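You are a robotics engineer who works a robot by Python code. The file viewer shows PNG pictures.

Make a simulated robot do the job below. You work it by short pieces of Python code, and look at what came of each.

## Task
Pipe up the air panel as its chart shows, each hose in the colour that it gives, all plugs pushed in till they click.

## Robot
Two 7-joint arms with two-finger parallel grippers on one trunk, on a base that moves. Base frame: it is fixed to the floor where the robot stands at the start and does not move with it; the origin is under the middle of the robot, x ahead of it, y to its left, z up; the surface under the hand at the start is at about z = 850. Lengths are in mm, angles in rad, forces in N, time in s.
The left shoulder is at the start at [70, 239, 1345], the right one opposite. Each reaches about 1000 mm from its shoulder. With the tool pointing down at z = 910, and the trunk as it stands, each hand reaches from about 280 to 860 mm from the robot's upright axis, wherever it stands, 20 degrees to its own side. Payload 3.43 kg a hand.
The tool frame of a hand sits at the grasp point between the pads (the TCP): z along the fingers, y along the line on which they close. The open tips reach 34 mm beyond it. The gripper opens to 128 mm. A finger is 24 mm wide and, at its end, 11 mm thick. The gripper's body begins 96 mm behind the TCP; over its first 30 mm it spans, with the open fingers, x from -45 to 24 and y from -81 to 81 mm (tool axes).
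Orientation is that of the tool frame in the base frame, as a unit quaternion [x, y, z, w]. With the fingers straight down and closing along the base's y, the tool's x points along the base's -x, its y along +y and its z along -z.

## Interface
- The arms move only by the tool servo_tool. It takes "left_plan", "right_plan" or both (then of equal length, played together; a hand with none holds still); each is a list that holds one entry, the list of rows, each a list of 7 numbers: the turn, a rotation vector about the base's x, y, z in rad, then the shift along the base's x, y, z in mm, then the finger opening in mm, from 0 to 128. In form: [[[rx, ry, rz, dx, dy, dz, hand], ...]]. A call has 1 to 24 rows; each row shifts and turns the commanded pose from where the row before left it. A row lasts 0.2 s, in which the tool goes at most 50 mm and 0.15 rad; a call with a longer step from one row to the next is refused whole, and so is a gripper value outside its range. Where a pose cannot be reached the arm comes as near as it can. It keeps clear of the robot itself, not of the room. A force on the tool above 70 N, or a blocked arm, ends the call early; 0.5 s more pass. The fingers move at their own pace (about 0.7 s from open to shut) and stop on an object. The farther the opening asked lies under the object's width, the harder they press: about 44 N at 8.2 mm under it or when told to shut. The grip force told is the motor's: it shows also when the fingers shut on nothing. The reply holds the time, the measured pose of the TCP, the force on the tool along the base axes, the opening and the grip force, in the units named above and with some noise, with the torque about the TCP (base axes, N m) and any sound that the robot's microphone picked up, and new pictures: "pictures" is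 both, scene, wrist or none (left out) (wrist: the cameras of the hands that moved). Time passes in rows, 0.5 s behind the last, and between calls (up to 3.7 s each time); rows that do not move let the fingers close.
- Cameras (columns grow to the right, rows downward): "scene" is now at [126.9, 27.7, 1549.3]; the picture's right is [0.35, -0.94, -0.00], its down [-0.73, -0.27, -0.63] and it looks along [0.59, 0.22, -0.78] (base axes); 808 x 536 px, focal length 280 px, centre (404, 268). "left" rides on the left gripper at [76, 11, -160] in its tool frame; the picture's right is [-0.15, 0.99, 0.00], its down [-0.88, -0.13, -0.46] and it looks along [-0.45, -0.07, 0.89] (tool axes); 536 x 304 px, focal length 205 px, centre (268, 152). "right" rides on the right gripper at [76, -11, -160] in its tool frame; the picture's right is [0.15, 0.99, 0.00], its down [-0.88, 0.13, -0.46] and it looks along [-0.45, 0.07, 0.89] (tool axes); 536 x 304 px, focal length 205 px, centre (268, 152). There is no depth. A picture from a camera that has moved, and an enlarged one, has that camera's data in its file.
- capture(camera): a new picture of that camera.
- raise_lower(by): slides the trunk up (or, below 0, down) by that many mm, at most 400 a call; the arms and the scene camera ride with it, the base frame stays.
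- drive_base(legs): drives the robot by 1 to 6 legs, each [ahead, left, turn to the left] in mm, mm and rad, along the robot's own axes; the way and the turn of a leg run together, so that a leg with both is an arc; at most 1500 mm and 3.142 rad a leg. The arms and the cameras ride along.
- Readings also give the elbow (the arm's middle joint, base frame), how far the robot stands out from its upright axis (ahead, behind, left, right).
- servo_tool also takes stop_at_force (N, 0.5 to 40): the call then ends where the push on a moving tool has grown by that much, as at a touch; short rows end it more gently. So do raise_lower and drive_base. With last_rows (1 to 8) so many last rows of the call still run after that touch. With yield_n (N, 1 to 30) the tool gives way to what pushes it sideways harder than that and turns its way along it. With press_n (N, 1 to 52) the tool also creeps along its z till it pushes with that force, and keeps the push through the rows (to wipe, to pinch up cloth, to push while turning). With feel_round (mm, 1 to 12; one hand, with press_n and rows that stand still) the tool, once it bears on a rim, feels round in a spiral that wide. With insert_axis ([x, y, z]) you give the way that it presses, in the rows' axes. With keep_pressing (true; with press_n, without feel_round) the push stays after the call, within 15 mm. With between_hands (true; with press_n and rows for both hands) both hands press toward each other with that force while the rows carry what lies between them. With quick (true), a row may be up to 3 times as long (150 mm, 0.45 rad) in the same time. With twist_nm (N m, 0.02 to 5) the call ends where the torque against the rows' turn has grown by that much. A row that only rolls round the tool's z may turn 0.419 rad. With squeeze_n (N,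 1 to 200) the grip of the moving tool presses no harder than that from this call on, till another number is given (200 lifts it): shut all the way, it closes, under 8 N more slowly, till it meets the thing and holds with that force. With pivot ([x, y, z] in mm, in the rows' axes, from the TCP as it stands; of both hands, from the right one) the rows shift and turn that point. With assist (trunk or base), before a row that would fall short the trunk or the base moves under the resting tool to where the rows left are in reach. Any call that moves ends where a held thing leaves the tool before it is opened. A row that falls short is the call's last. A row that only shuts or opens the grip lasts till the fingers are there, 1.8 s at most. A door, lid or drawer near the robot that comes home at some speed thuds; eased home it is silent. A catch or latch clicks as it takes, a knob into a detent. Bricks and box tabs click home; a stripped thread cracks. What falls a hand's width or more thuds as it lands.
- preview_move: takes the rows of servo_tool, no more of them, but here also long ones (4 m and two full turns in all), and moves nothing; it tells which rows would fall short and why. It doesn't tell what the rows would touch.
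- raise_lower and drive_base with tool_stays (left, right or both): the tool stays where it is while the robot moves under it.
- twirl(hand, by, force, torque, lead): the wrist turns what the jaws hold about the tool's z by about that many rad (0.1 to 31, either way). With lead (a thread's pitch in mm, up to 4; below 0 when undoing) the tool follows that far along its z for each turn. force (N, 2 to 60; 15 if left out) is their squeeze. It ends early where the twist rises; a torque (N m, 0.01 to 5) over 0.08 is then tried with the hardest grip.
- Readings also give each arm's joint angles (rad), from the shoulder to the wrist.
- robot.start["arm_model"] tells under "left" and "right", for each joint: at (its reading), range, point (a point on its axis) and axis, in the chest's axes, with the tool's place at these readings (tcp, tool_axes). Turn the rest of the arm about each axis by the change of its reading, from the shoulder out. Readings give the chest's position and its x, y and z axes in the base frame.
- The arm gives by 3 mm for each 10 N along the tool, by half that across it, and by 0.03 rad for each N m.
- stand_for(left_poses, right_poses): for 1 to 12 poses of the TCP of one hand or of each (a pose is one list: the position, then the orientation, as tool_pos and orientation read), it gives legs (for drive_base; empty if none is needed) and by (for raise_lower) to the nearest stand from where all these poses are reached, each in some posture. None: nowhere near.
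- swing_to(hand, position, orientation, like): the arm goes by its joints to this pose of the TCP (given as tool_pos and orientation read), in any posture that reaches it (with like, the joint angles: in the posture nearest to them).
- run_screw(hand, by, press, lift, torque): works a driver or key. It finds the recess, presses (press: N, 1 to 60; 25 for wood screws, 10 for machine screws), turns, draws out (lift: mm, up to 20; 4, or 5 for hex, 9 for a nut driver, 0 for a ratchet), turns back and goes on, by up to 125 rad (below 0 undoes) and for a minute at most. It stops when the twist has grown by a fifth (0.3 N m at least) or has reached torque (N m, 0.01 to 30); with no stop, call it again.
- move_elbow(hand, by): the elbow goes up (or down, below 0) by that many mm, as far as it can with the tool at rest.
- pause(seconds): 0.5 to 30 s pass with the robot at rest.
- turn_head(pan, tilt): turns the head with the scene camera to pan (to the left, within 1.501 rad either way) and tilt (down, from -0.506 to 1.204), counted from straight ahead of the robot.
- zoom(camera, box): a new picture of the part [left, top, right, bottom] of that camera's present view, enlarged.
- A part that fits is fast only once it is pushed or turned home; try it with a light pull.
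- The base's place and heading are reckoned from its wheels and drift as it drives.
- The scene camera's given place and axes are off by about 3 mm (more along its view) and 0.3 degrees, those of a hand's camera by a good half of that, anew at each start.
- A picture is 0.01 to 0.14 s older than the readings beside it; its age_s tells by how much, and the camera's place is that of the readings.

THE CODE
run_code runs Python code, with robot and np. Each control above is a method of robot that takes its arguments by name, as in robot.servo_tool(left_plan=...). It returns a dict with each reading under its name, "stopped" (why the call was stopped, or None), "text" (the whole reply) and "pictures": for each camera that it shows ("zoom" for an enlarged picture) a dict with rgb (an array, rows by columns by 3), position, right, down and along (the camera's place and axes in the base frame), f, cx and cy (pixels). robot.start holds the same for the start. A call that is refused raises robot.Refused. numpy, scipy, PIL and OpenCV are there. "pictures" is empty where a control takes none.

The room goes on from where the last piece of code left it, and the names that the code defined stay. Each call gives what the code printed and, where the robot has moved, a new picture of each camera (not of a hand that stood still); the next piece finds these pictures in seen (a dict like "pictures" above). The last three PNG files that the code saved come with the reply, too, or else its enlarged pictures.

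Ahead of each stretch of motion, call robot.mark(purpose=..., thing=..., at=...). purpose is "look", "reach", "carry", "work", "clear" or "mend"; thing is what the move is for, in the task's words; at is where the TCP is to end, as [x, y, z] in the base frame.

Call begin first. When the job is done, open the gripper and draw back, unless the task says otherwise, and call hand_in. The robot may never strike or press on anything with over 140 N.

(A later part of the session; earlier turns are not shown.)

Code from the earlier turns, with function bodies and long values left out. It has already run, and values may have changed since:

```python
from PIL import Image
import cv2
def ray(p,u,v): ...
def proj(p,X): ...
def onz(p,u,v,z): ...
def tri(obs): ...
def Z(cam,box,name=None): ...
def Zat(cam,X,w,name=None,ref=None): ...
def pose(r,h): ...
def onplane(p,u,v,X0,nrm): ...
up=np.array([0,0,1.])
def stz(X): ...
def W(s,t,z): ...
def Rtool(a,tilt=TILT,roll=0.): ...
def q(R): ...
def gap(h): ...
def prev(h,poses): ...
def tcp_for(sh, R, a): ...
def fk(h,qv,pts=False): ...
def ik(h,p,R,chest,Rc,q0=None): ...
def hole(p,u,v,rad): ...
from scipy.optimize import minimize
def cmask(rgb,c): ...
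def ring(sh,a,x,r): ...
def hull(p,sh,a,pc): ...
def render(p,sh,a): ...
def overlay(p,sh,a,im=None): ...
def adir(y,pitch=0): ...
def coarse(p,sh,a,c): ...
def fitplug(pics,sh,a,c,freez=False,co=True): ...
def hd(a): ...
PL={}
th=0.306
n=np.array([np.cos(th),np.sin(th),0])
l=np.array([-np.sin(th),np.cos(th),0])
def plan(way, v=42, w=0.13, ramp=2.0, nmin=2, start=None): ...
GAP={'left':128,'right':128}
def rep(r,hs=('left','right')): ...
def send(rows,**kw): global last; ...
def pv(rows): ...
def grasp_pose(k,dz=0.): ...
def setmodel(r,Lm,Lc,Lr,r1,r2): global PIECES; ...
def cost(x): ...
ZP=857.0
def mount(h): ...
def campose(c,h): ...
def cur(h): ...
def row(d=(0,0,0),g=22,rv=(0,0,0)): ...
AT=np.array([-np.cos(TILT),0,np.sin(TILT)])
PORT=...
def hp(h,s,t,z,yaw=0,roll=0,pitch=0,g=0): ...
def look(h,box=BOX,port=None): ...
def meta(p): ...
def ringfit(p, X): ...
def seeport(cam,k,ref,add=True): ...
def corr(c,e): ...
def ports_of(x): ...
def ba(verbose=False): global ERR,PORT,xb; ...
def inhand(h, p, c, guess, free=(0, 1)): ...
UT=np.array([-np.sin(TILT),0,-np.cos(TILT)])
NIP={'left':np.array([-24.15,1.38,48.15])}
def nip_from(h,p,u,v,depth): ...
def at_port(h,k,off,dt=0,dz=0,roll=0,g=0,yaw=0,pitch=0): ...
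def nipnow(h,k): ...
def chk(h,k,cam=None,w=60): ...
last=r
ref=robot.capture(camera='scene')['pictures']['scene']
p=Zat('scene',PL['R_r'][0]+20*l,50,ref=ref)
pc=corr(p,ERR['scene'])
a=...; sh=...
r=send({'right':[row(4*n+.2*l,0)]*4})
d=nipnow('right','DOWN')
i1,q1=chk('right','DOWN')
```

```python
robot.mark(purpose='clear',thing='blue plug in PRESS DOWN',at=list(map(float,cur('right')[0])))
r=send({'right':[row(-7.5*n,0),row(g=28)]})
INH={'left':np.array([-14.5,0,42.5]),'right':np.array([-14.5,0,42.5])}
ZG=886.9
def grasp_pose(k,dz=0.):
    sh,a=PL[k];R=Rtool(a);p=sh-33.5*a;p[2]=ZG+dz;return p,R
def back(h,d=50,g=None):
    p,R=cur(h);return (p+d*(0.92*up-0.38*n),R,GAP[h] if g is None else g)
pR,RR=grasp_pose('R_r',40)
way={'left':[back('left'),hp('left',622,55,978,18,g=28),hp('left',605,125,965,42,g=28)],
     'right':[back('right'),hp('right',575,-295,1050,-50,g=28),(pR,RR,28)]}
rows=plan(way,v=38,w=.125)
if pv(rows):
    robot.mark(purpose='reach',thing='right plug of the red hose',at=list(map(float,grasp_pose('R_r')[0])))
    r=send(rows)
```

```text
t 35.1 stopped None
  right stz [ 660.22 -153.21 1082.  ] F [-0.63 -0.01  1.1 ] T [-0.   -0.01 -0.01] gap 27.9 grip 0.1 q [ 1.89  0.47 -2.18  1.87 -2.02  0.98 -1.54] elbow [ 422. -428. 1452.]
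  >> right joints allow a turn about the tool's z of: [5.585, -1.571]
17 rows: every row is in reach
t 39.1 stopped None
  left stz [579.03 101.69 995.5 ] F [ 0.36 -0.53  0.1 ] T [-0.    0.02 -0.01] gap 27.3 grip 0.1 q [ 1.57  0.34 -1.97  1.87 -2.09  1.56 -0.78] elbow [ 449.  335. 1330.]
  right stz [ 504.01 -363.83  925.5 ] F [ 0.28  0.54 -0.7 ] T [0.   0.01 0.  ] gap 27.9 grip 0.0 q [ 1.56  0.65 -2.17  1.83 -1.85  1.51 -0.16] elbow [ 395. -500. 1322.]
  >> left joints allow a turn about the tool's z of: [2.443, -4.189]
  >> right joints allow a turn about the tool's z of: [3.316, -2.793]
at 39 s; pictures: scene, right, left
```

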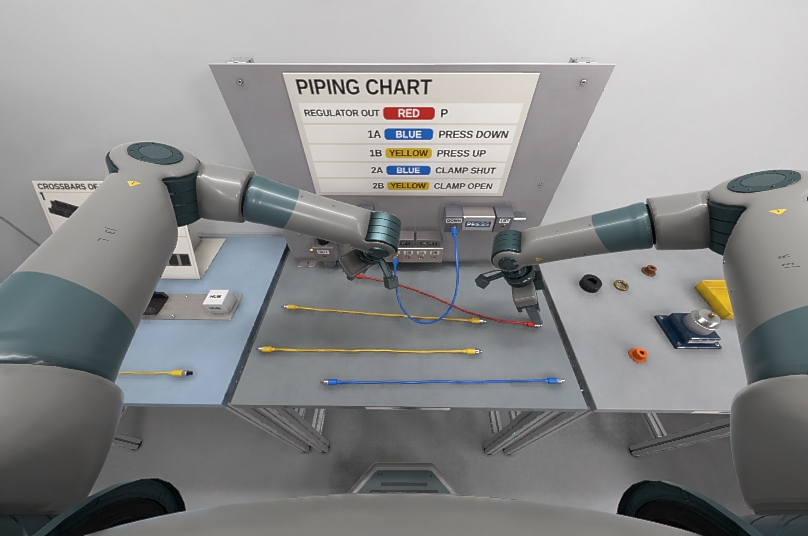

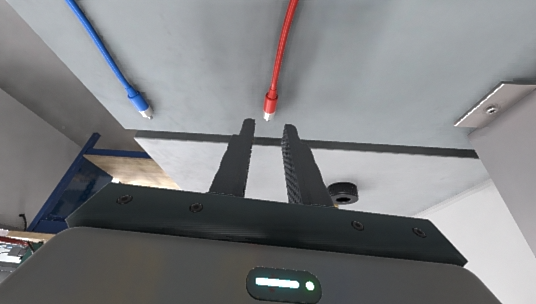

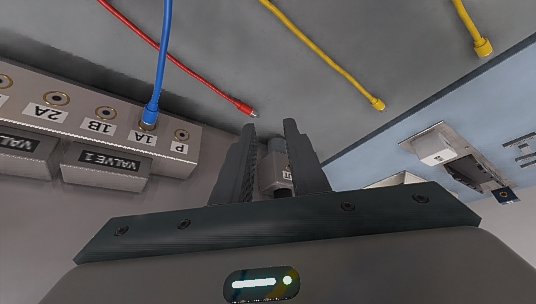

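```python
YB={'left':1.2,'right':1.3}
def refine(h,k,co=True,w=90):
    sh,a=PL[k];sh=sh.copy();sh[2]=ZP
    p=corr(Zat(h,sh-20*a,w),ERR[h]);s2,a2=fitplug([p],sh,a,k[0],co=co);P_,R_=cur(h)
    print(k,stz(s2),round(hd(a2),1),'was',stz(sh),round(hd(a),1))
    PL[k]=(s2-YB[h]*R_[:,1],a2);return overlay(p,s2,a2)
Image.fromarray(refine('right','R_r')).save('a.png')
def descend(ks,g=None):
    way={h:[(*grasp_pose(k,14),(g or GAP)[h]),(*grasp_pose(k),(g or GAP)[h])] for h,k in ks.items()}
    send(plan(way,v=14,w=.06))
    for h,k in ks.items():
        P_,R_=cur(h);print(h,'z',P_[2].round(1),'plug in tool',R_.T@(PL[k][0]-P_))
descend({'right':'R_r'})
g1=Z('right',[223,103,313,160],'b.png')
```

```text
R_r [ 502.08 -398.13  857.  ] -97.7 was [ 499.22 -394.51  857.  ] -97.6
t 40.5 stopped None
  right stz [ 503.88 -363.58  886.8 ] F [-0.1   0.35 -0.4 ] T [-0.01  0.03 -0.01] gap 27.9 grip 0.1 q [ 1.49  0.64 -2.18  1.78 -1.91  1.47 -0.14] elbow [ 398. -490. 1297.]
  >> right joints allow a turn about the tool's z of: [3.316, -2.793]
right z 887.0 plug in tool [-14.53   2.47  43.15]
at 40 s; pictures: scene, right, a.png, b.png
```

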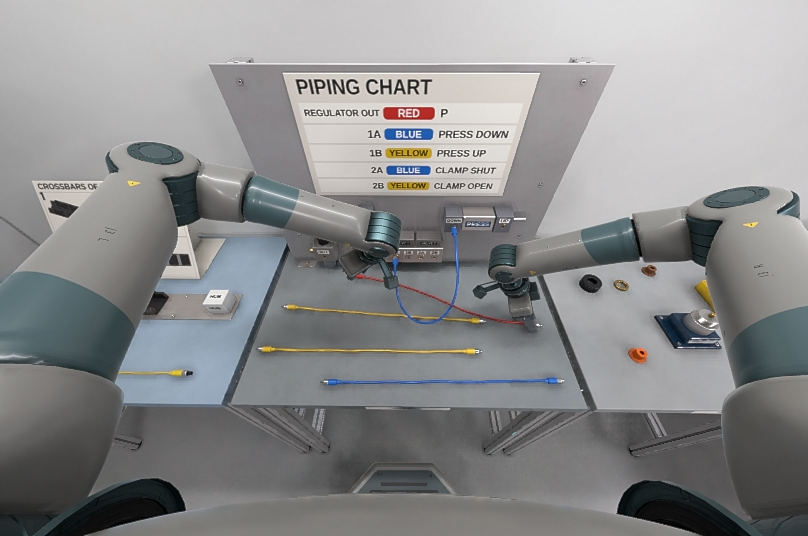

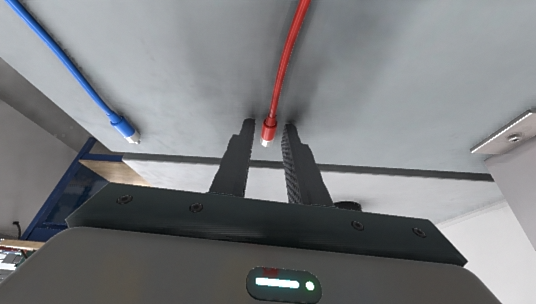

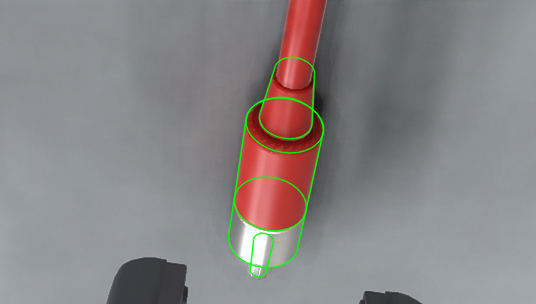

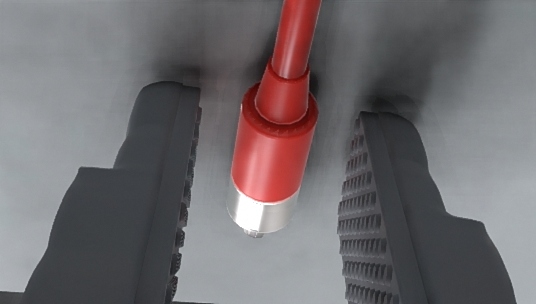

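```python
r=send({'right':[row(g=0)]})
ZGR={'right':cur('right')[0][2]}
ov=corr(Z('scene',[340,215,520,345]),ERR['scene'])
NS=22;LH=575-2*42.;ds=LH/NS
def energy(X,Lg,e0,e1,prevX=None,Nf=None,mu=.6,plugw=0):
    # X nodes (NS+1,3), e0/e1 ghost nodes or None ; weight per mm = 1
    EI=Lg**3;Y=np.vstack(([e0] if e0 is not None else [])+[X]+([e1] if e1 is not None else []));G=np.zeros_like(Y);o=1 if e0 is not None else 0
    D=np.diff(Y,axis=0);Ln=np.linalg.norm(D,axis=1);k=3*EI/ds**3
    E=.5*k*((Ln-ds)**2).sum();f=(k*(Ln-ds)/Ln)[:,None]*D;G[1:]+=f;G[:-1]-=f
    T=D/Ln[:,None];K=np.diff(T,axis=0);E+=.5*EI/ds*(K**2).sum();gT=np.zeros_like(T);gT[1:]+=EI/ds*K;gT[:-1]-=EI/ds*K
    gD=(gT-(gT*T).sum(1)[:,None]*T)/Ln[:,None];G[1:]+=gD;G[:-1]-=gD
    G=G[o:o+len(X)];wt=np.full(len(X),ds);wt[-1]+=plugw
    E+=(wt*X[:,2]).sum();G[:,2]+=wt;pen=np.maximum(853-X[:,2],0);E+=.5*100*(pen**2).sum();G[:,2]-=100*pen
    if prevX is not None:
        d=(X-prevX)[:,:2];s=np.sqrt((d**2).sum(1)+.05);E+=(mu*Nf*s).sum();G[:,:2]+=(mu*Nf/s)[:,None]*d
    return E,G
def solve(X,Lg,A,B=None,**kw):
    X=X.copy();X[0]=A[0]-42*A[1];e0=X[0]+ds*A[1];e1=None;hi=len(X)
    if B is not None: X[-1]=B[0]-42*B[1];e1=X[-1]+ds*B[1];hi-=1
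    def f(x):
        X[1:hi]=x.reshape(-1,3);E,G=energy(X,Lg,e0,e1,**kw);return E,G[1:hi].ravel()
    r_=minimize(f,X[1:hi].ravel(),jac=True,method='L-BFGS-B',options=dict(maxiter=1500,ftol=1e-14));X[1:hi]=r_.x.reshape(-1,3);return X
def loop(k1,k2,Lg):
    u=np.linspace(0,1,NS+1)[:,None];X=PORT[k1]*(1-u)+PORT[k2]*u-n*(42+180*np.sin(np.pi*u))
    return solve(X,Lg,(PORT[k1],n),(PORT[k2],n))
im=ov['rgb'].copy()
for Lg,c in ((110,(255,0,0)),(130,(0,255,0)),(160,(255,0,255)),(200,(0,255,255))):
    X=loop('1A','DOWN',Lg);print(Lg,stz(X.T.T[np.argmin(X@n)]))
    cv2.polylines(im,[np.round(proj(ov,X)).astype(np.int32)],False,c,1,cv2.LINE_AA)
Image.fromarray(im).save('a.png')
```

```text
t 41.0 stopped None
  right stz [ 503.84 -363.36  886.7 ] F [ 0.74 -0.97 -0.5 ] T [-0.02 -0.02 -0.01] gap 12.1 grip 44.0 q [ 1.49  0.64 -2.18  1.78 -1.91  1.47 -0.14] elbow [ 398. -490. 1297.]
  >> right joints allow a turn about the tool's z of: [3.316, -2.793]
110 [ 510.98 -103.27  861.36]
130 [ 492.22 -114.5   896.27]
160 [472.04 -99.01 931.92]
200 [463.79 -86.01 957.93]
at 41 s; pictures: scene, right, a.png
```

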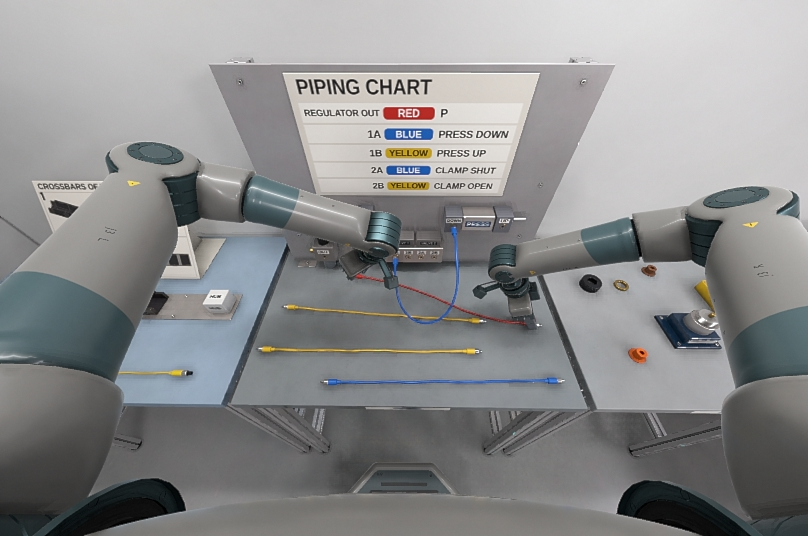

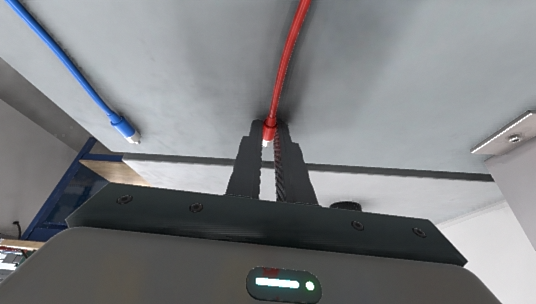

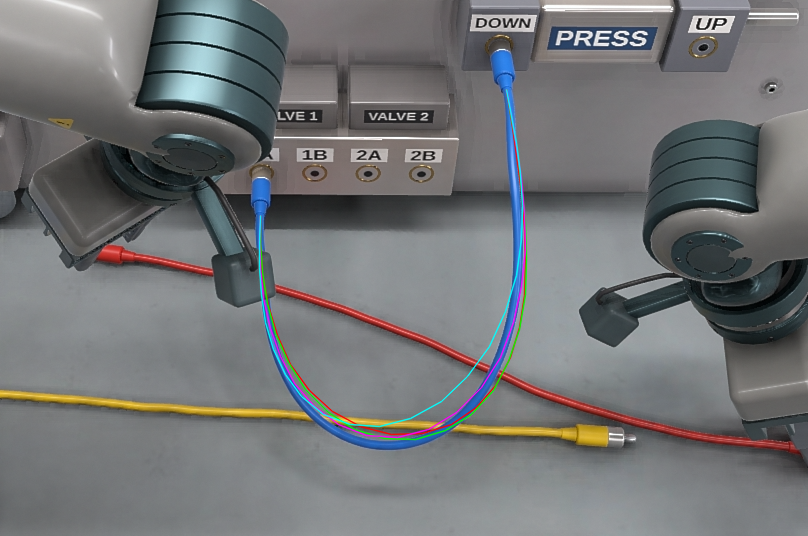

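```python
import matplotlib;matplotlib.use('Agg');import matplotlib.pyplot as plt
LH=583-2*42.;ds=LH/NS
BL=loop('1A','DOWN',160)
def simdrag(ws,plugw,mu=.6,steps=10):
    A0=(PL['R_r'][0],PL['R_r'][1]);u=np.linspace(0,1,NS+1)[:,None]
    X=(A0[0]-42*A0[1])*(1-u)+(W(669,144,855)-25*adir(th+np.radians(78)))*u;X[:,2]=853
    ws=[(502,-398,857,-97.7)]+ws;out=[]
    Nf=np.full(NS+1,ds);Nf[-1]+=plugw
    for a_,b_ in zip(ws[:-1],ws[1:]):
        for t_ in np.linspace(0,1,steps+1)[1:]:
            w_=np.array(a_)*(1-t_)+np.array(b_)*t_
            X=solve(X,160,(W(*w_[:3]),adir(th+np.radians(w_[3]))),prevX=X.copy(),Nf=Nf,mu=mu,plugw=plugw)
            Nf=100*np.maximum(853-X[:,2],0)
        out.append(X.copy())
    return out
S=lambda X:np.c_[X@n,X@l,X[:,2]]
try:
    fig,ax=plt.subplots(2,2,figsize=(12,10))
    for j,ws in enumerate([[(440,-365,930,-100),(350,-280,985,-100),(290,-150,1000,-90),(290,-60,1080,-70)],[(450,-350,940,-100),(350,-250,990,-100),(300,-120,1060,-90),(330,-40,1160,-60)]]):
        for pw,ls in ((150,'-'),(600,'--')):
            for X in simdrag(ws,pw):
                s=S(X);ax[0,j].plot(-s[:,1],s[:,0],'r'+ls);ax[1,j].plot(s[:,0],s[:,2],'r'+ls)
                a=X[-1]-X[-2];print(j,pw,stz(X[-1]+25*a/np.linalg.norm(a)).round(),round(hd(a)),'dmin',np.linalg.norm(X[:,None]-BL[None],axis=2).min().round())
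        s=S(BL);ax[0,j].plot(-s[:,1],s[:,0],'b');ax[1,j].plot(s[:,0],s[:,2],'b');ax[0,j].axis('equal');ax[0,j].grid()
    plt.savefig('a.png',dpi=70)
except Exception as e: print(e)
```

```text
Traceback (most recent call last):
  File "code42", line 2, in <module>
    import matplotlib;matplotlib.use('Agg');import matplotlib.pyplot as plt
    ^^^^^^^^^^^^^^^^^
ModuleNotFoundError: No module named 'matplotlib'
at 41 s; pictures: none, as the robot has not moved
```

```python
LH=583-2*42.;ds=LH/NS
BL=loop('1A','DOWN',160)
def simdrag(ws,plugw,mu=.6,steps=10):
    A0=(PL['R_r'][0],PL['R_r'][1]);u=np.linspace(0,1,NS+1)[:,None]
    X=(A0[0]-42*A0[1])*(1-u)+(W(669,144,855)-42*adir(th+np.radians(78)))*u;X[:,2]=853
    ws=[(502,-398,857,-97.7)]+ws;out=[]
    Nf=np.full(NS+1,ds);Nf[-1]+=plugw
    for a_,b_ in zip(ws[:-1],ws[1:]):
        for t_ in np.linspace(0,1,steps+1)[1:]:
            w_=np.array(a_)*(1-t_)+np.array(b_)*t_
            X=solve(X,160,(W(*w_[:3]),adir(th+np.radians(w_[3]))),prevX=X.copy(),Nf=Nf,mu=mu,plugw=plugw)
            Nf=100*np.maximum(853-X[:,2],0)
        out.append(X.copy())
    return out
S=lambda X:np.c_[X@n,X@l,X[:,2]]
def plot(curves):
    im=np.full((600,1400,3),255,np.uint8)
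    for x in range(0,1400,100): cv2.line(im,(x,0),(x,600),(225,225,225))
    for y in range(0,600,100): cv2.line(im,(0,y),(1400,y),(225,225,225))
    for X,c in curves:
        s=S(X);cv2.polylines(im,[np.c_[400-s[:,1],800-s[:,0]].astype(np.int32)],False,c,2,cv2.LINE_AA)
        cv2.polylines(im,[np.c_[700+s[:,0],1400-s[:,2]].astype(np.int32)],False,c,2,cv2.LINE_AA)
    return im
ims=[]
for j,ws in enumerate([[(440,-365,930,-100),(350,-280,985,-100),(290,-150,1000,-90),(290,-60,1080,-70)],[(450,-350,940,-100),(350,-250,990,-100),(300,-120,1060,-90),(330,-40,1160,-60)]]):
    cs=[(BL,(0,0,255))]
    for pw,c in ((150,(255,0,0)),(600,(255,160,160))):
        for X in simdrag(ws,pw):
            cs.append((X,c));a=X[-1]-X[-2];print(j,pw,stz(X[-1]+42*a/np.linalg.norm(a)).round(),round(hd(a)),'dmin',np.linalg.norm(X[:,None]-BL[None],axis=2).min().round())
    ims.append(plot(cs))
Image.fromarray(np.vstack(ims)).resize((1050,900)).save('a.png')
```

```text
0 150 [682. 152. 851.] 68 dmin 66.0
0 150 [705. 135. 851.] 41 dmin 16.0
0 150 [715. 109. 851.] 13 dmin 85.0
0 150 [660. 100. 846.] -4 dmin 115.0
0 600 [674. 150. 845.] 74 dmin 68.0
0 600 [696. 139. 845.] 47 dmin 18.0
0 600 [708. 119. 845.] 17 dmin 88.0
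0 600 [692. 106. 837.] 1 dmin 108.0
1 150 [682. 162. 851.] 72 dmin 69.0
1 150 [719. 144. 851.] 38 dmin 19.0
1 150 [708. 119. 846.] 9 dmin 97.0
1 150 [620. 118. 837.] -2 dmin 128.0
1 600 [674. 156. 845.] 77 dmin 71.0
1 600 [704. 145. 845.] 46 dmin 25.0
1 600 [716. 123. 839.] 13 dmin 89.0
1 600 [658. 112. 830.] 1 dmin 113.0
at 41 s; pictures: a.png
```

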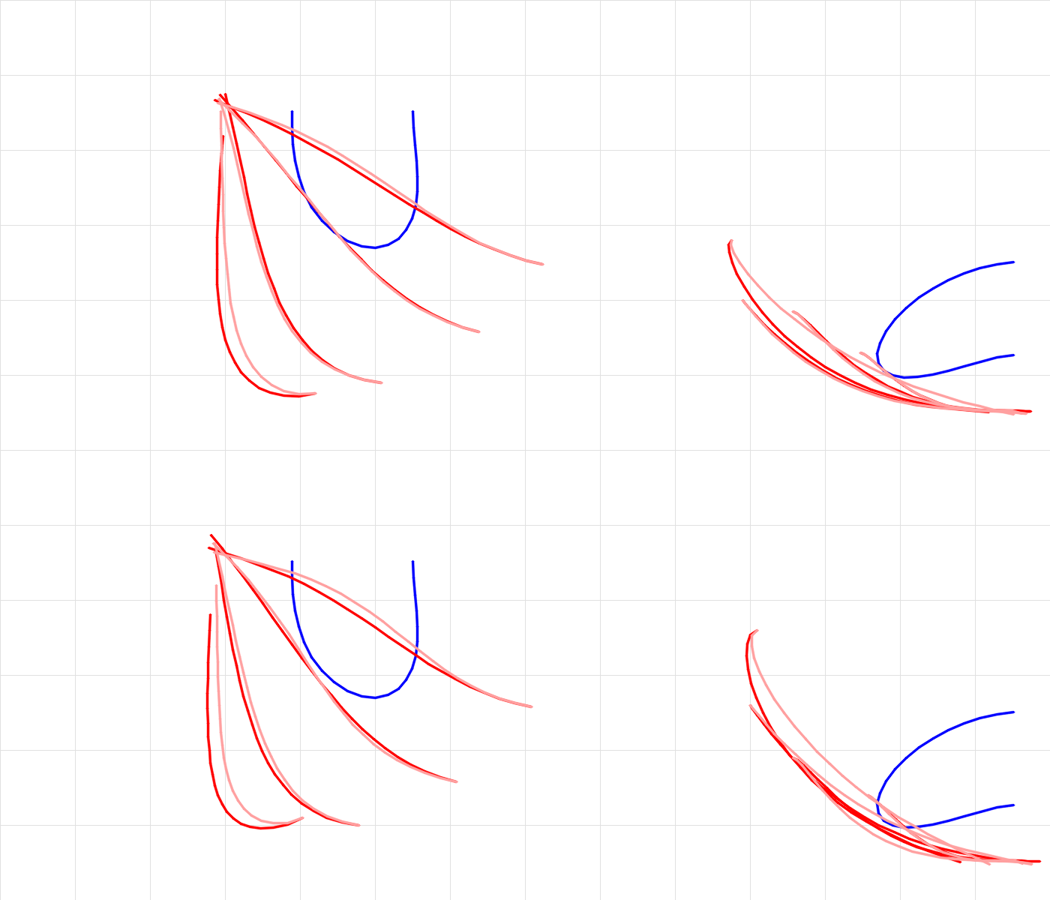

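```python
ws=[(445,-380,930,-100),(340,-305,985,-100),(285,-195,1045,-92)]
for pw in (150,600):
    for X in simdrag(ws,pw):
        a=X[-1]-X[-2];print(pw,stz(X[-1]+42*a/np.linalg.norm(a)).round(),round(hd(a)),'dmin',np.linalg.norm(X[:,None]-BL[None],axis=2).min().round())
way={'right':[hp('right',*w) for w in ws]}
rows=plan(way,v=32,w=.11)
if pv(rows):
    robot.mark(purpose='carry',thing='red hose: draw it out from under the blue loop',at=list(map(float,way['right'][-1][0])))
    r=send(rows)
    ov=Z('scene',[270,230,570,400],'a.png');robot.capture(camera='left');Z('left',[134,20,402,172],'b.png')
```

```text
150 [682. 143. 851.] 65 dmin 66.0
150 [691. 115. 850.] 40 dmin 23.0
150 [686.  93. 847.] 17 dmin 59.0
600 [677. 147. 846.] 70 dmin 66.0
600 [690. 130. 843.] 44 dmin 14.0
600 [694. 114. 838.] 24 dmin 52.0
14 rows: every row is in reach
t 44.3 stopped None
  right stz [ 285.26 -159.97 1075.6 ] F [ 0.13  0.07 -0.5 ] T [-0.01 -0.02 -0.03] gap 12.1 grip 43.2 q [ 1.66  0.2  -1.89  2.44 -1.41  1.71  0.71] elbow [ 466. -311. 1374.]
  >> right joints allow a turn about the tool's z of: [2.269, -3.665]
at 44 s; pictures: scene, right, a.png, b.png
```

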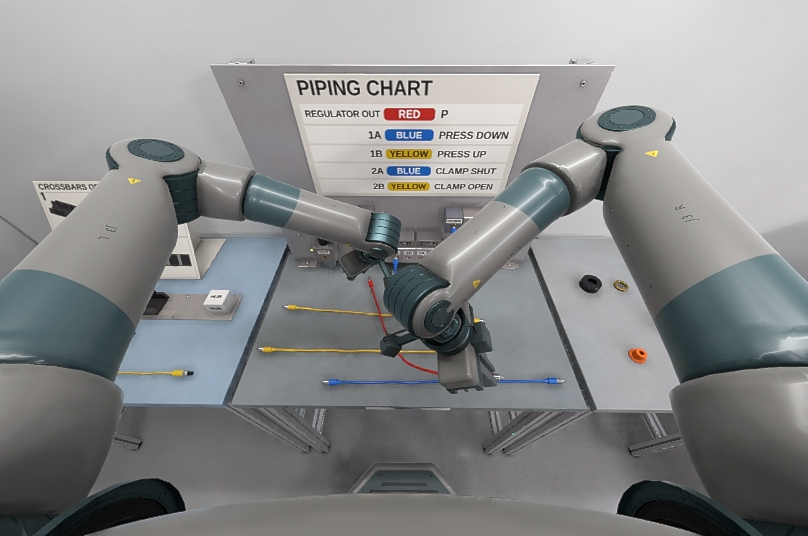

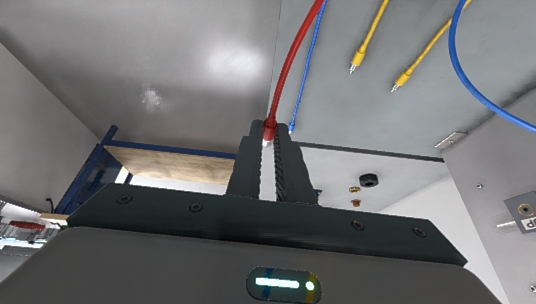

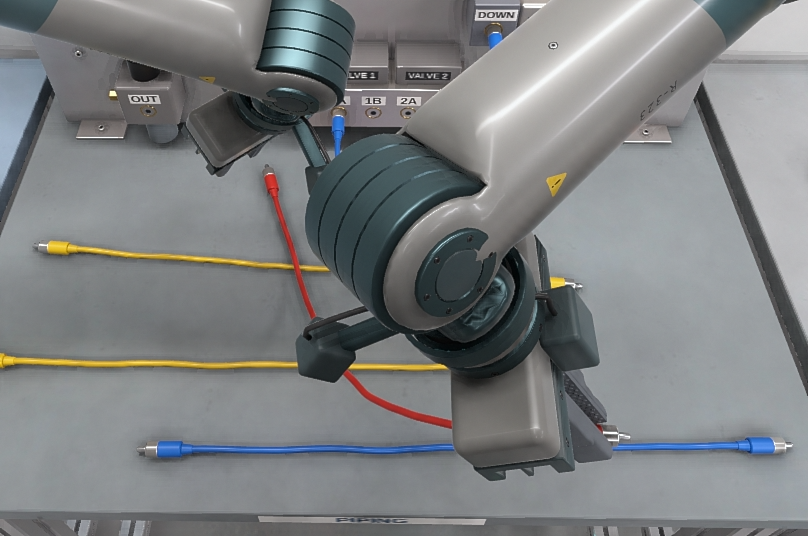

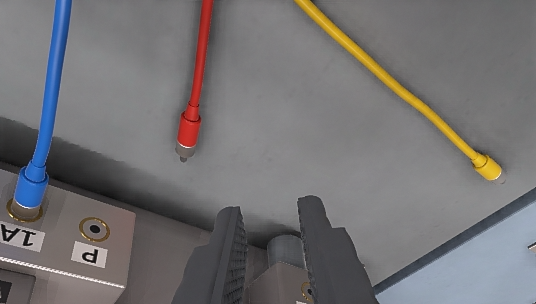

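```python
X=onz(corr(ov,ERR['scene']),271,184,857);a0=adir(th+np.radians(15));print(stz(X))
ps=corr(Zat('scene',X,40),ERR['scene']);pw_=corr(Zat('left',X,60),ERR['left'])
for pp in (ps,pw_):
    sh,a=fitplug([pp],X+21*a0,a0,'R');print(stz(sh),hd(a))
def fit5(pics,sh,a,c):
    ms=[cmask(p['rgb'],c) for p in pics];y0=np.arctan2(a[1],a[0])
    def un(x):
        aa=adir(y0+x[3]/25,x[4]/25);return sh-22*a+22*aa+x[:3],aa
    def cost(x):
        s,aa=un(x);tot=0
        for i,(p,m) in enumerate(zip(pics,ms)):
            s2=s+(x[5]*p['right']+x[6]*p['down'] if i==0 else 0)
            im=render(p,s2,aa);roi=np.zeros(im.shape,np.uint8);cv2.fillConvexPoly(roi,hull(p,sh,a,(-38,5,14,14)),1,8,4)
            tot+=(np.abs(im-m)*roi).sum()/(p['f']/((sh-p['position'])@p['along']))**2
        return tot+1*(x[5]**2+x[6]**2)
    x=np.zeros(7)
    for sz in (2,1,.5):
        x=minimize(cost,x,method='Nelder-Mead',options=dict(initial_simplex=np.r_[[x],x+sz*np.eye(7)],xatol=.03,fatol=.05)).x
    print(x);return un(x)
s5,a5=fit5([ps,pw_],sh,a,'R');print(stz(s5),hd(a5),np.degrees(np.arcsin(a5[2])))
Image.fromarray(np.hstack([overlay(ps,s5,a5)[116:420,136:672],overlay(pw_,s5,a5)])).save('a.png')
PL['R_l']=(sh,a)
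```

```text
[643.02  90.2  857.  ]
[662.53  95.36 857.  ] 16.89382695187039
[661.41  95.17 857.  ] 17.025327663000965
[-0.08 -0.04 -0.09 -0.1   1.99 -0.13 -0.76]
[661.29  95.04 858.66] 16.7884572255392 4.5641571700495085
at 44 s; pictures: a.png
```

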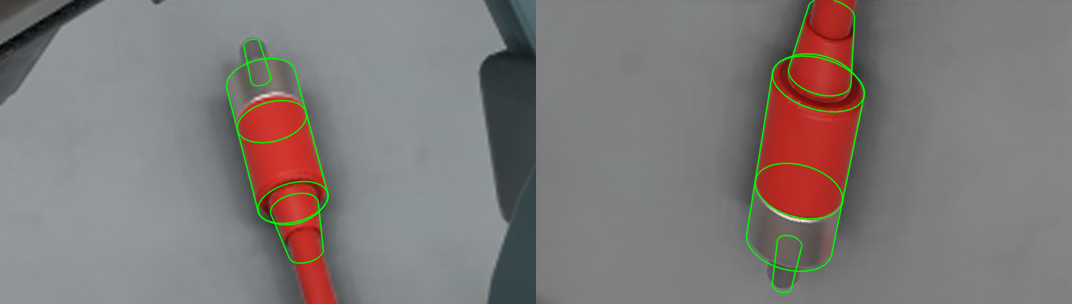

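```python
P_,R_=cur('left');PL['R_l']=(sh-YB['left']*R_[:,1],a)
way={'left':[(*grasp_pose('R_l',35),28),(*grasp_pose('R_l',12),28),(*grasp_pose('R_l'),28)]}
rows=plan(way,v=24,w=.1,ramp=2.5)
if pv(rows):
    robot.mark(purpose='reach',thing='left plug of the red hose',at=list(map(float,way['left'][-1][0])))
    r=send(rows);P_,R_=cur('left');print(P_[2]);im=refine('left','R_l');print(R_.T@(PL['R_l'][0]-P_));Image.fromarray(im).save('a.png')
```

```text
9 rows: every row is in reach
t 46.6 stopped None
  left stz [629.18  84.17 886.2 ] F [-0.03 -0.1  -0.7 ] T [-0.02  0.04 -0.02] gap 27.3 grip 0.0 q [ 1.44  0.32 -2.1   1.67 -2.34  1.19 -1.14] elbow [ 446.  326. 1276.]
  >> left joints allow a turn about the tool's z of: [2.094, -4.887]
887.4401435698354
R_l [661.55  94.6  857.  ] 16.9 was [662.21  94.27 857.  ] 17.0
[-13.77  -0.72  43.01]
at 47 s; pictures: scene, left, a.png
```

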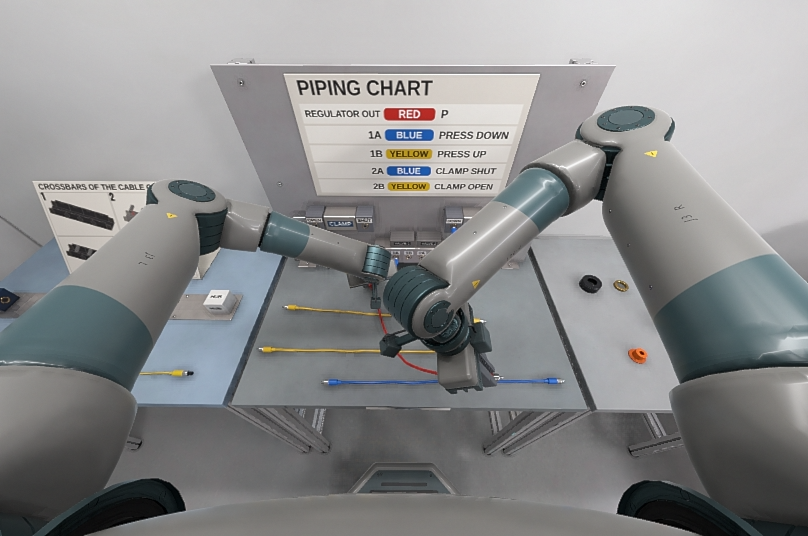

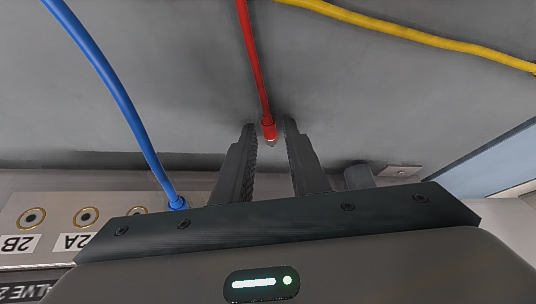

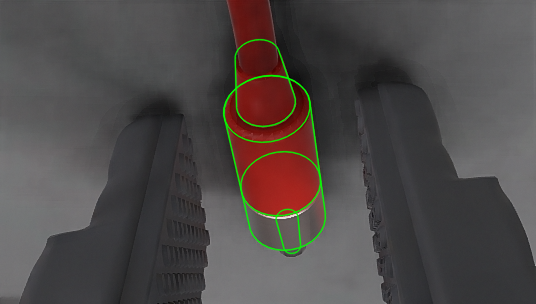

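```python
r=send({'left':[row(g=0)]})
def inhand(h,c,depth=29.9):
    # fit axial place, side offset and yaw of the held plug on its colour mask (middle strip only)
    P_,R_=cur(h);p=corr(Z(h,[238,112,298,150]),ERR[h]);m=cmask(p['rgb'],c)
    def un(x):
        aa=AT*np.cos(x[2]/25)+np.array([0,1,0])*np.sin(x[2]/25);mid=(12+x[0])*AT-depth*UT+np.array([0,1.2+x[1],0]);return mid+22*aa,aa
    s0,a0=un(np.zeros(3));roi=np.zeros(m.shape,np.uint8)
    cv2.fillConvexPoly(roi,hull(p,P_+R_@s0,R_@a0,(-20,6,6,6)),1,8,4);cv2.fillConvexPoly(roi,hull(p,P_+R_@s0,R_@a0,(-41,-38,6,6)),1,8,4)
    def cost(x):
        s,aa=un(x);im=render(p,P_+R_@s,R_@aa);hs=np.zeros(im.shape,np.uint8);cv2.fillConvexPoly(hs,hull(p,P_+R_@s,R_@aa,(-55,-40,3,3)),1,8,4)
        return (np.abs(np.maximum(im,hs)-m)*roi).sum()/80+3*x[1]**2+3*x[2]**2
    x=np.zeros(3)
    for sz in (2,.5): x=minimize(cost,x,method='Nelder-Mead',options=dict(initial_simplex=np.r_[[x],x+sz*np.eye(3)],xatol=.03,fatol=.02)).x
    s,aa=un(x);INH[h]=s;NIP[h]=s+8.8*aa;print(h,'in hand',x,'NIP',NIP[h],'axial',(NIP[h]@AT).round(1))
    im=overlay(p,P_+R_@s,R_@aa);cv2.circle(im,tuple(int(v) for v in proj(p,P_+R_@NIP[h])),18,(255,0,255),1);return im
ims=[inhand('left','R'),inhand('right','R')];Image.fromarray(np.hstack(ims)).save('a.png')
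way={'left':[hp('left',640,150,915,11),hp('left',640,220,932,2),at_port('left','OUT',25),at_port('left','OUT',6)],
     'right':[hp('right',420,-55,1070,-48),hp('right',575,42,990,-8),at_port('right','P',30,dz=5),at_port('right','P',6)]}
rows=plan(way,v=32,w=.11,ramp=3);ok=pv(rows)
```

```text
t 47.1 stopped None
  left stz [629.21  84.27 886.1 ] F [-0.1   0.35  0.1 ] T [0.   0.01 0.  ] gap 12.5 grip 44.0 q [ 1.44  0.32 -2.1   1.67 -2.34  1.19 -1.14] elbow [ 446.  326. 1276.]
  >> left joints allow a turn about the tool's z of: [2.094, -4.887]
left in hand [-1.03 -0.16 -0.24] NIP [-21.22   0.74  46.78] axial 41.8
right in hand [-0.36  0.5   0.14] NIP [-21.8    1.87  47.11] axial 42.4
21 rows: every row is in reach
at 47 s; pictures: scene, left, a.png
```

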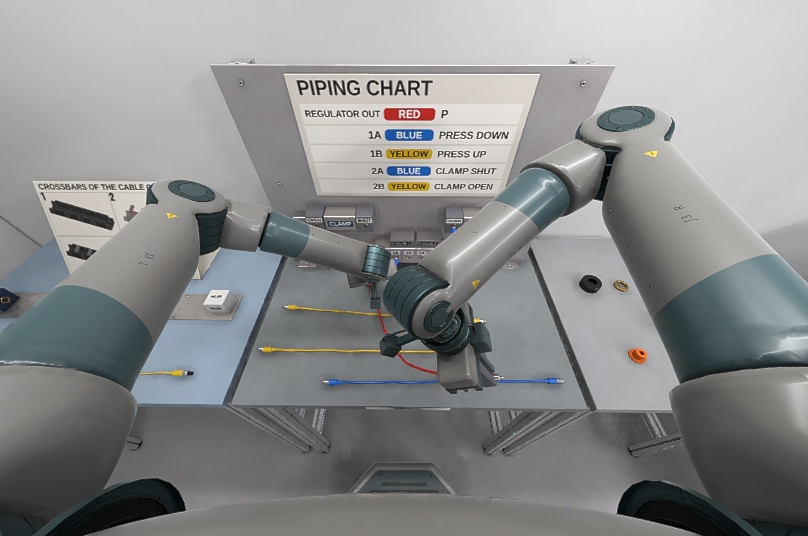

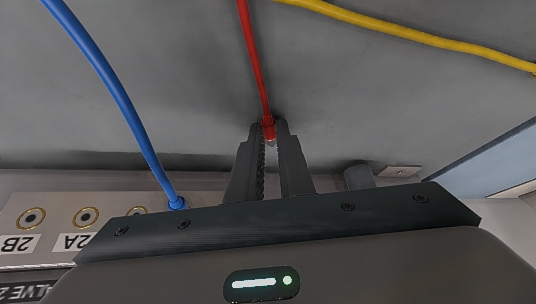

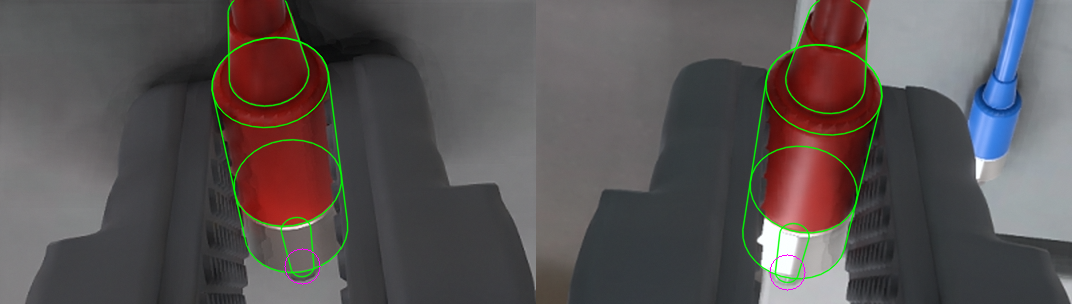

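```python
robot.mark(purpose='carry',thing='red hose to REGULATOR OUT and P',at=list(map(float,way['left'][-1][0])))
r=send(rows)
def aim(h,k):
    # where the hole is seen, relative to the nipple, in the same picture
    P_,R_=cur(h);X=P_+R_@NIP[h];p=corr(Zat(h,(X+PORT[k])/2,50),ERR[h])
    rgb=p['rgb'].astype(np.float32);g_=rgb.mean(2)
    # brass ring: sample along circle r=8.7 for trial centres
    br=np.clip((np.minimum(rgb[...,0],rgb[...,1]*1.35)-rgb[...,2])/(rgb[...,0]+rgb[...,2]+30),0,.45)
    br=cv2.GaussianBlur(br,(0,0),1.2);best=None;A=np.linspace(0,2*np.pi,90,endpoint=False);C=np.outer(np.cos(A),l)+np.outer(np.sin(A),up)
    def samp(Y,rr,img):
        uv=(proj(p,Y+rr*C)-.5).astype(np.float32);return cv2.remap(img,uv[None,:,0],uv[None,:,1],cv2.INTER_LINEAR,borderMode=cv2.BORDER_REPLICATE)[0]
    for dt in np.arange(-5,5.01,.2):
        for dz in np.arange(-5,5.01,.2):
            Y=PORT[k]+dt*l+dz*up
            sc_=(samp(Y,8.7,br)-.5*samp(Y,7.0,br)-.5*samp(Y,10.4,br)).sum()*10+(samp(Y,4.2,g_)-samp(Y,2.2,g_)).mean()*.5
            if best is None or sc_>best[0]: best=(sc_,Y)
    Y=best[1];d=stz(X-Y);d[0]+=2.2;print(h,k,'tip rel seen hole',d,'| rel model',stz(X-PORT[k])+[2.2,0,0])
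    im=p['rgb'].copy()
    for Yy,rr,c in ((Y,3.2,(255,0,255)),(Y,8.7,(255,0,255)),(X,2.2,(0,255,0))):
        uv=proj(p,ring(Yy,n,0,rr))-.5;cv2.polylines(im,[np.round(uv*16).astype(np.int32)],True,c,1,cv2.LINE_AA,4)
    return d,np.vstack([p['rgb'],im])
dL,i1=aim('left','OUT');dR,i2=aim('right','P');Image.fromarray(np.hstack([i1,i2])).save('a.png')
```

```text
t 52.8 stopped None
  left stz [644.55 229.07 953.4 ] F [ 0.19 -0.06  0.  ] T [ 0.03 -0.03  0.01] gap 12.5 grip 44.2 q [ 1.59  0.72 -2.14  1.85 -2.35  0.91 -1.62] elbow [ 374.  478. 1333.]
  right stz [640.54  50.07 955.  ] F [-0.81 -0.58 -0.6 ] T [0.   0.01 0.02] gap 12.1 grip 44.2 q [ 1.61  0.01 -2.15  1.54 -2.12  1.05 -1.3 ] elbow [ 467. -232. 1342.]
  >> left joints allow a turn about the tool's z of: [1.745, -5.76]
  >> right joints allow a turn about the tool's z of: [5.061, -1.92]
left OUT tip rel seen hole [-5.71  0.05 -1.34] | rel model [-5.71  0.05 -1.74]
right P tip rel seen hole [-7.92  1.28 -1.41] | rel model [-7.92  0.88 -1.81]
at 53 s; pictures: scene, right, left, a.png
```

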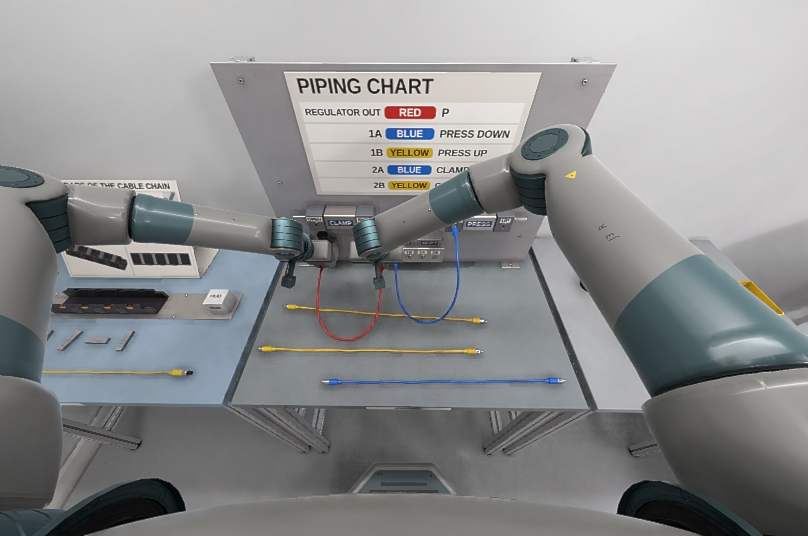

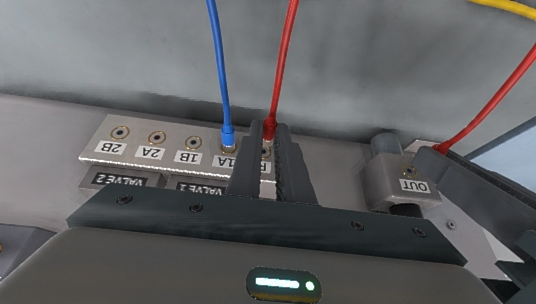

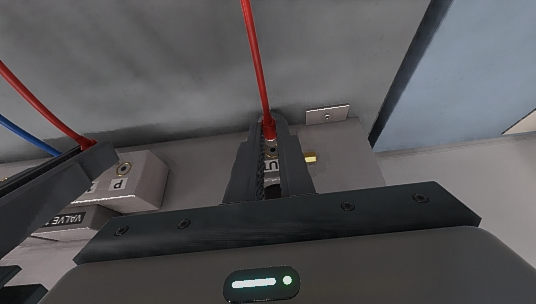

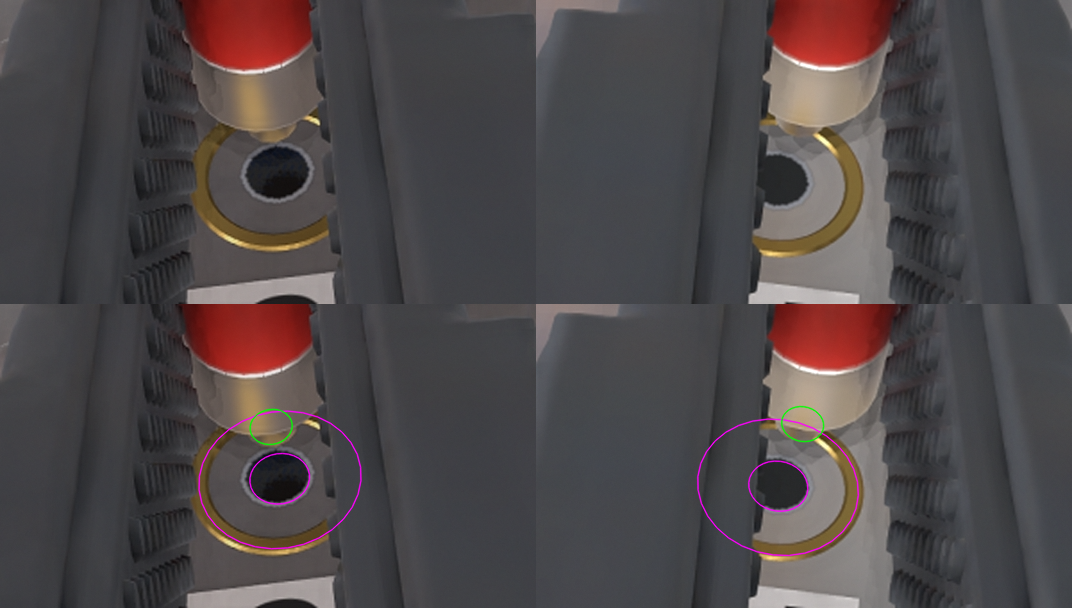

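```python
i1,q1=chk('left','OUT','right',40);i2,q2=chk('right','P','left',50)
Image.fromarray(np.vstack([np.hstack([i1,i2]),np.hstack([q1['rgb'],q2['rgb']])])).save('a.png')
```

```text
at 53 s; pictures: a.png
```

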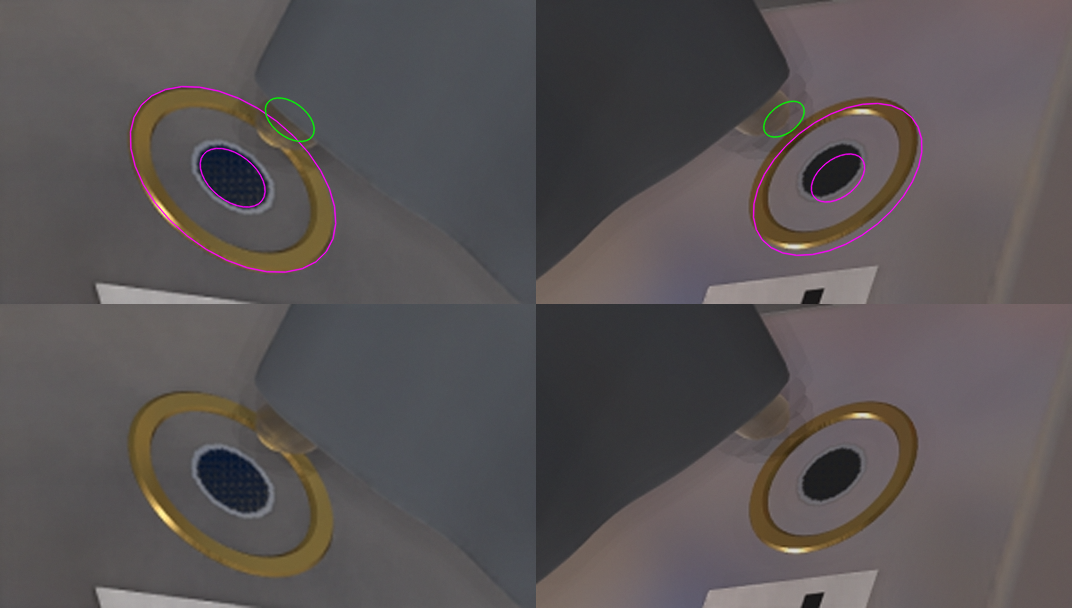

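```python
def push(h,k,d,name,extra=18.):
    robot.mark(purpose='work',thing='push the %s plug into %s'%(name,k),at=list(map(float,cur(h)[0]+(11-d[0])*n)))
    L_=-d[0]+extra;N=int(np.ceil(L_/2.6));c=-(d[1]*l+d[2]*up)
    rows=[row(n*L_/N+(c*.7 if i==0 else c*.3 if i==1 else 0),0) for i in range(N)]
    r=send({h:rows},stop_at_force=22);nipnow(h,k);return 'snap' in r['text'] or 'click' in r['text']
def tug(h,k):
    F=-last[h+'_ft_force']@n if isinstance(last[h+'_ft_force'],np.ndarray) else -np.array(last[h+'_ft_force'])@n
    D=(F+4.5)*.58;r=send({h:[row(-D/3*n,0)]*3});d=nipnow(h,k);F=np.array(r[h+'_ft_force'])@n
    return F,d
def letgo(h,k,F,g=24):
    robot.mark(purpose='clear',thing='plug in '+k,at=list(map(float,cur(h)[0])))
    return send({h:[row((F+1)*.58*n,0),row(g=g)]})
ims=[]
for h,k,d in (('left','OUT',np.array([-5.7,0,-1.0])),('right','P',np.array([-8.5,1.2,-1.3]))):
    if not push(h,k,d,'red'): ims.append(chk(h,k)[1]['rgb']);break
    F,d=tug(h,k);ims.append(chk(h,k)[1]['rgb'])
    if F>2 and d[0]>8.5: letgo(h,k,F)
    else: break
Image.fromarray(np.hstack(ims)).save('a.png')
```

```text
t 55.8 stopped stopped in row 10 (left hand): the force on the tool changed by as much as was asked; the commanded pose now lies on the row's line, as far along as the tool got
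  left stz [661.24 229.46 954.4 ] F [-6.39  0.03  3.  ] T [0.02 0.15 0.02] gap 12.4 grip 44.3 q [ 1.6   0.69 -2.13  1.78 -2.27  0.88 -1.68] elbow [ 383.  471. 1337.]
  >> left joints allow a turn about the tool's z of: [1.571, -5.76]
  >> heard: snap
  >> stopped in row 10 (left hand): the force on the tool changed by as much as was asked; the commanded pose now lies on the row's line, as far along as the tool got
left OUT tip rel [10.05 -0.56 -0.06] yaw 0.06 pitch -0.63
t 56.8 stopped None
  left stz [659.85 229.69 953.8 ] F [ 7.72 -0.13 -2.6 ] T [-0.02 -0.11  0.01] gap 12.4 grip 43.9 q [ 1.59  0.7  -2.13  1.81 -2.33  0.89 -1.65] elbow [ 381.  475. 1330.]
  >> left joints allow a turn about the tool's z of: [1.571, -5.76]
left OUT tip rel [ 9.21 -1.78  0.06] yaw -0.06 pitch 0.6
t 57.6 stopped None
  left stz [662.15 230.01 955.1 ] F [-0.41  0.03  0.6 ] T [-0.03 -0.    0.03] gap 24.1 grip 0.2 q [ 1.6   0.7  -2.13  1.79 -2.3   0.88 -1.67] elbow [ 377.  475. 1338.]
  >> left joints allow a turn about the tool's z of: [1.571, -5.76]
t 60.2 stopped None
  right stz [660.99  48.43 955.2 ] F [-12.75  -1.85  -1.6 ] T [-0.07  0.42 -0.05] gap 12.1 grip 44.4 q [ 1.6   0.   -2.14  1.46 -2.06  1.02 -1.4 ] elbow [ 467. -232. 1339.]
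  >> right joints allow a turn about the tool's z of: [5.061, -1.745]
  >> heard: snap
right P tip rel [12.36  1.6  -1.84] yaw 0.23 pitch -1.13
t 61.1 stopped None
  right stz [660.09  49.55 955.5 ] F [ 3.98  0.63 -3.5 ] T [ 0.02 -0.03 -0.01] gap 12.1 grip 43.6 q [ 1.61  0.01 -2.14  1.49 -2.1   1.03 -1.36] elbow [ 469. -236. 1342.]
  >> right joints allow a turn about the tool's z of: [5.061, -1.745]
right P tip rel [11.75  0.55 -0.97] yaw 0.21 pitch -0.08
t 61.8 stopped None
  right stz [658.48  49.43 956.5 ] F [0.54 0.04 0.5 ] T [-0.03  0.01  0.  ] gap 24.3 grip 0.0 q [ 1.61  0.01 -2.14  1.49 -2.1   1.03 -1.36] elbow [ 470. -233. 1342.]
  >> right joints allow a turn about the tool's z of: [5.061, -1.745]
at 62 s; pictures: scene, right, left, a.png
```

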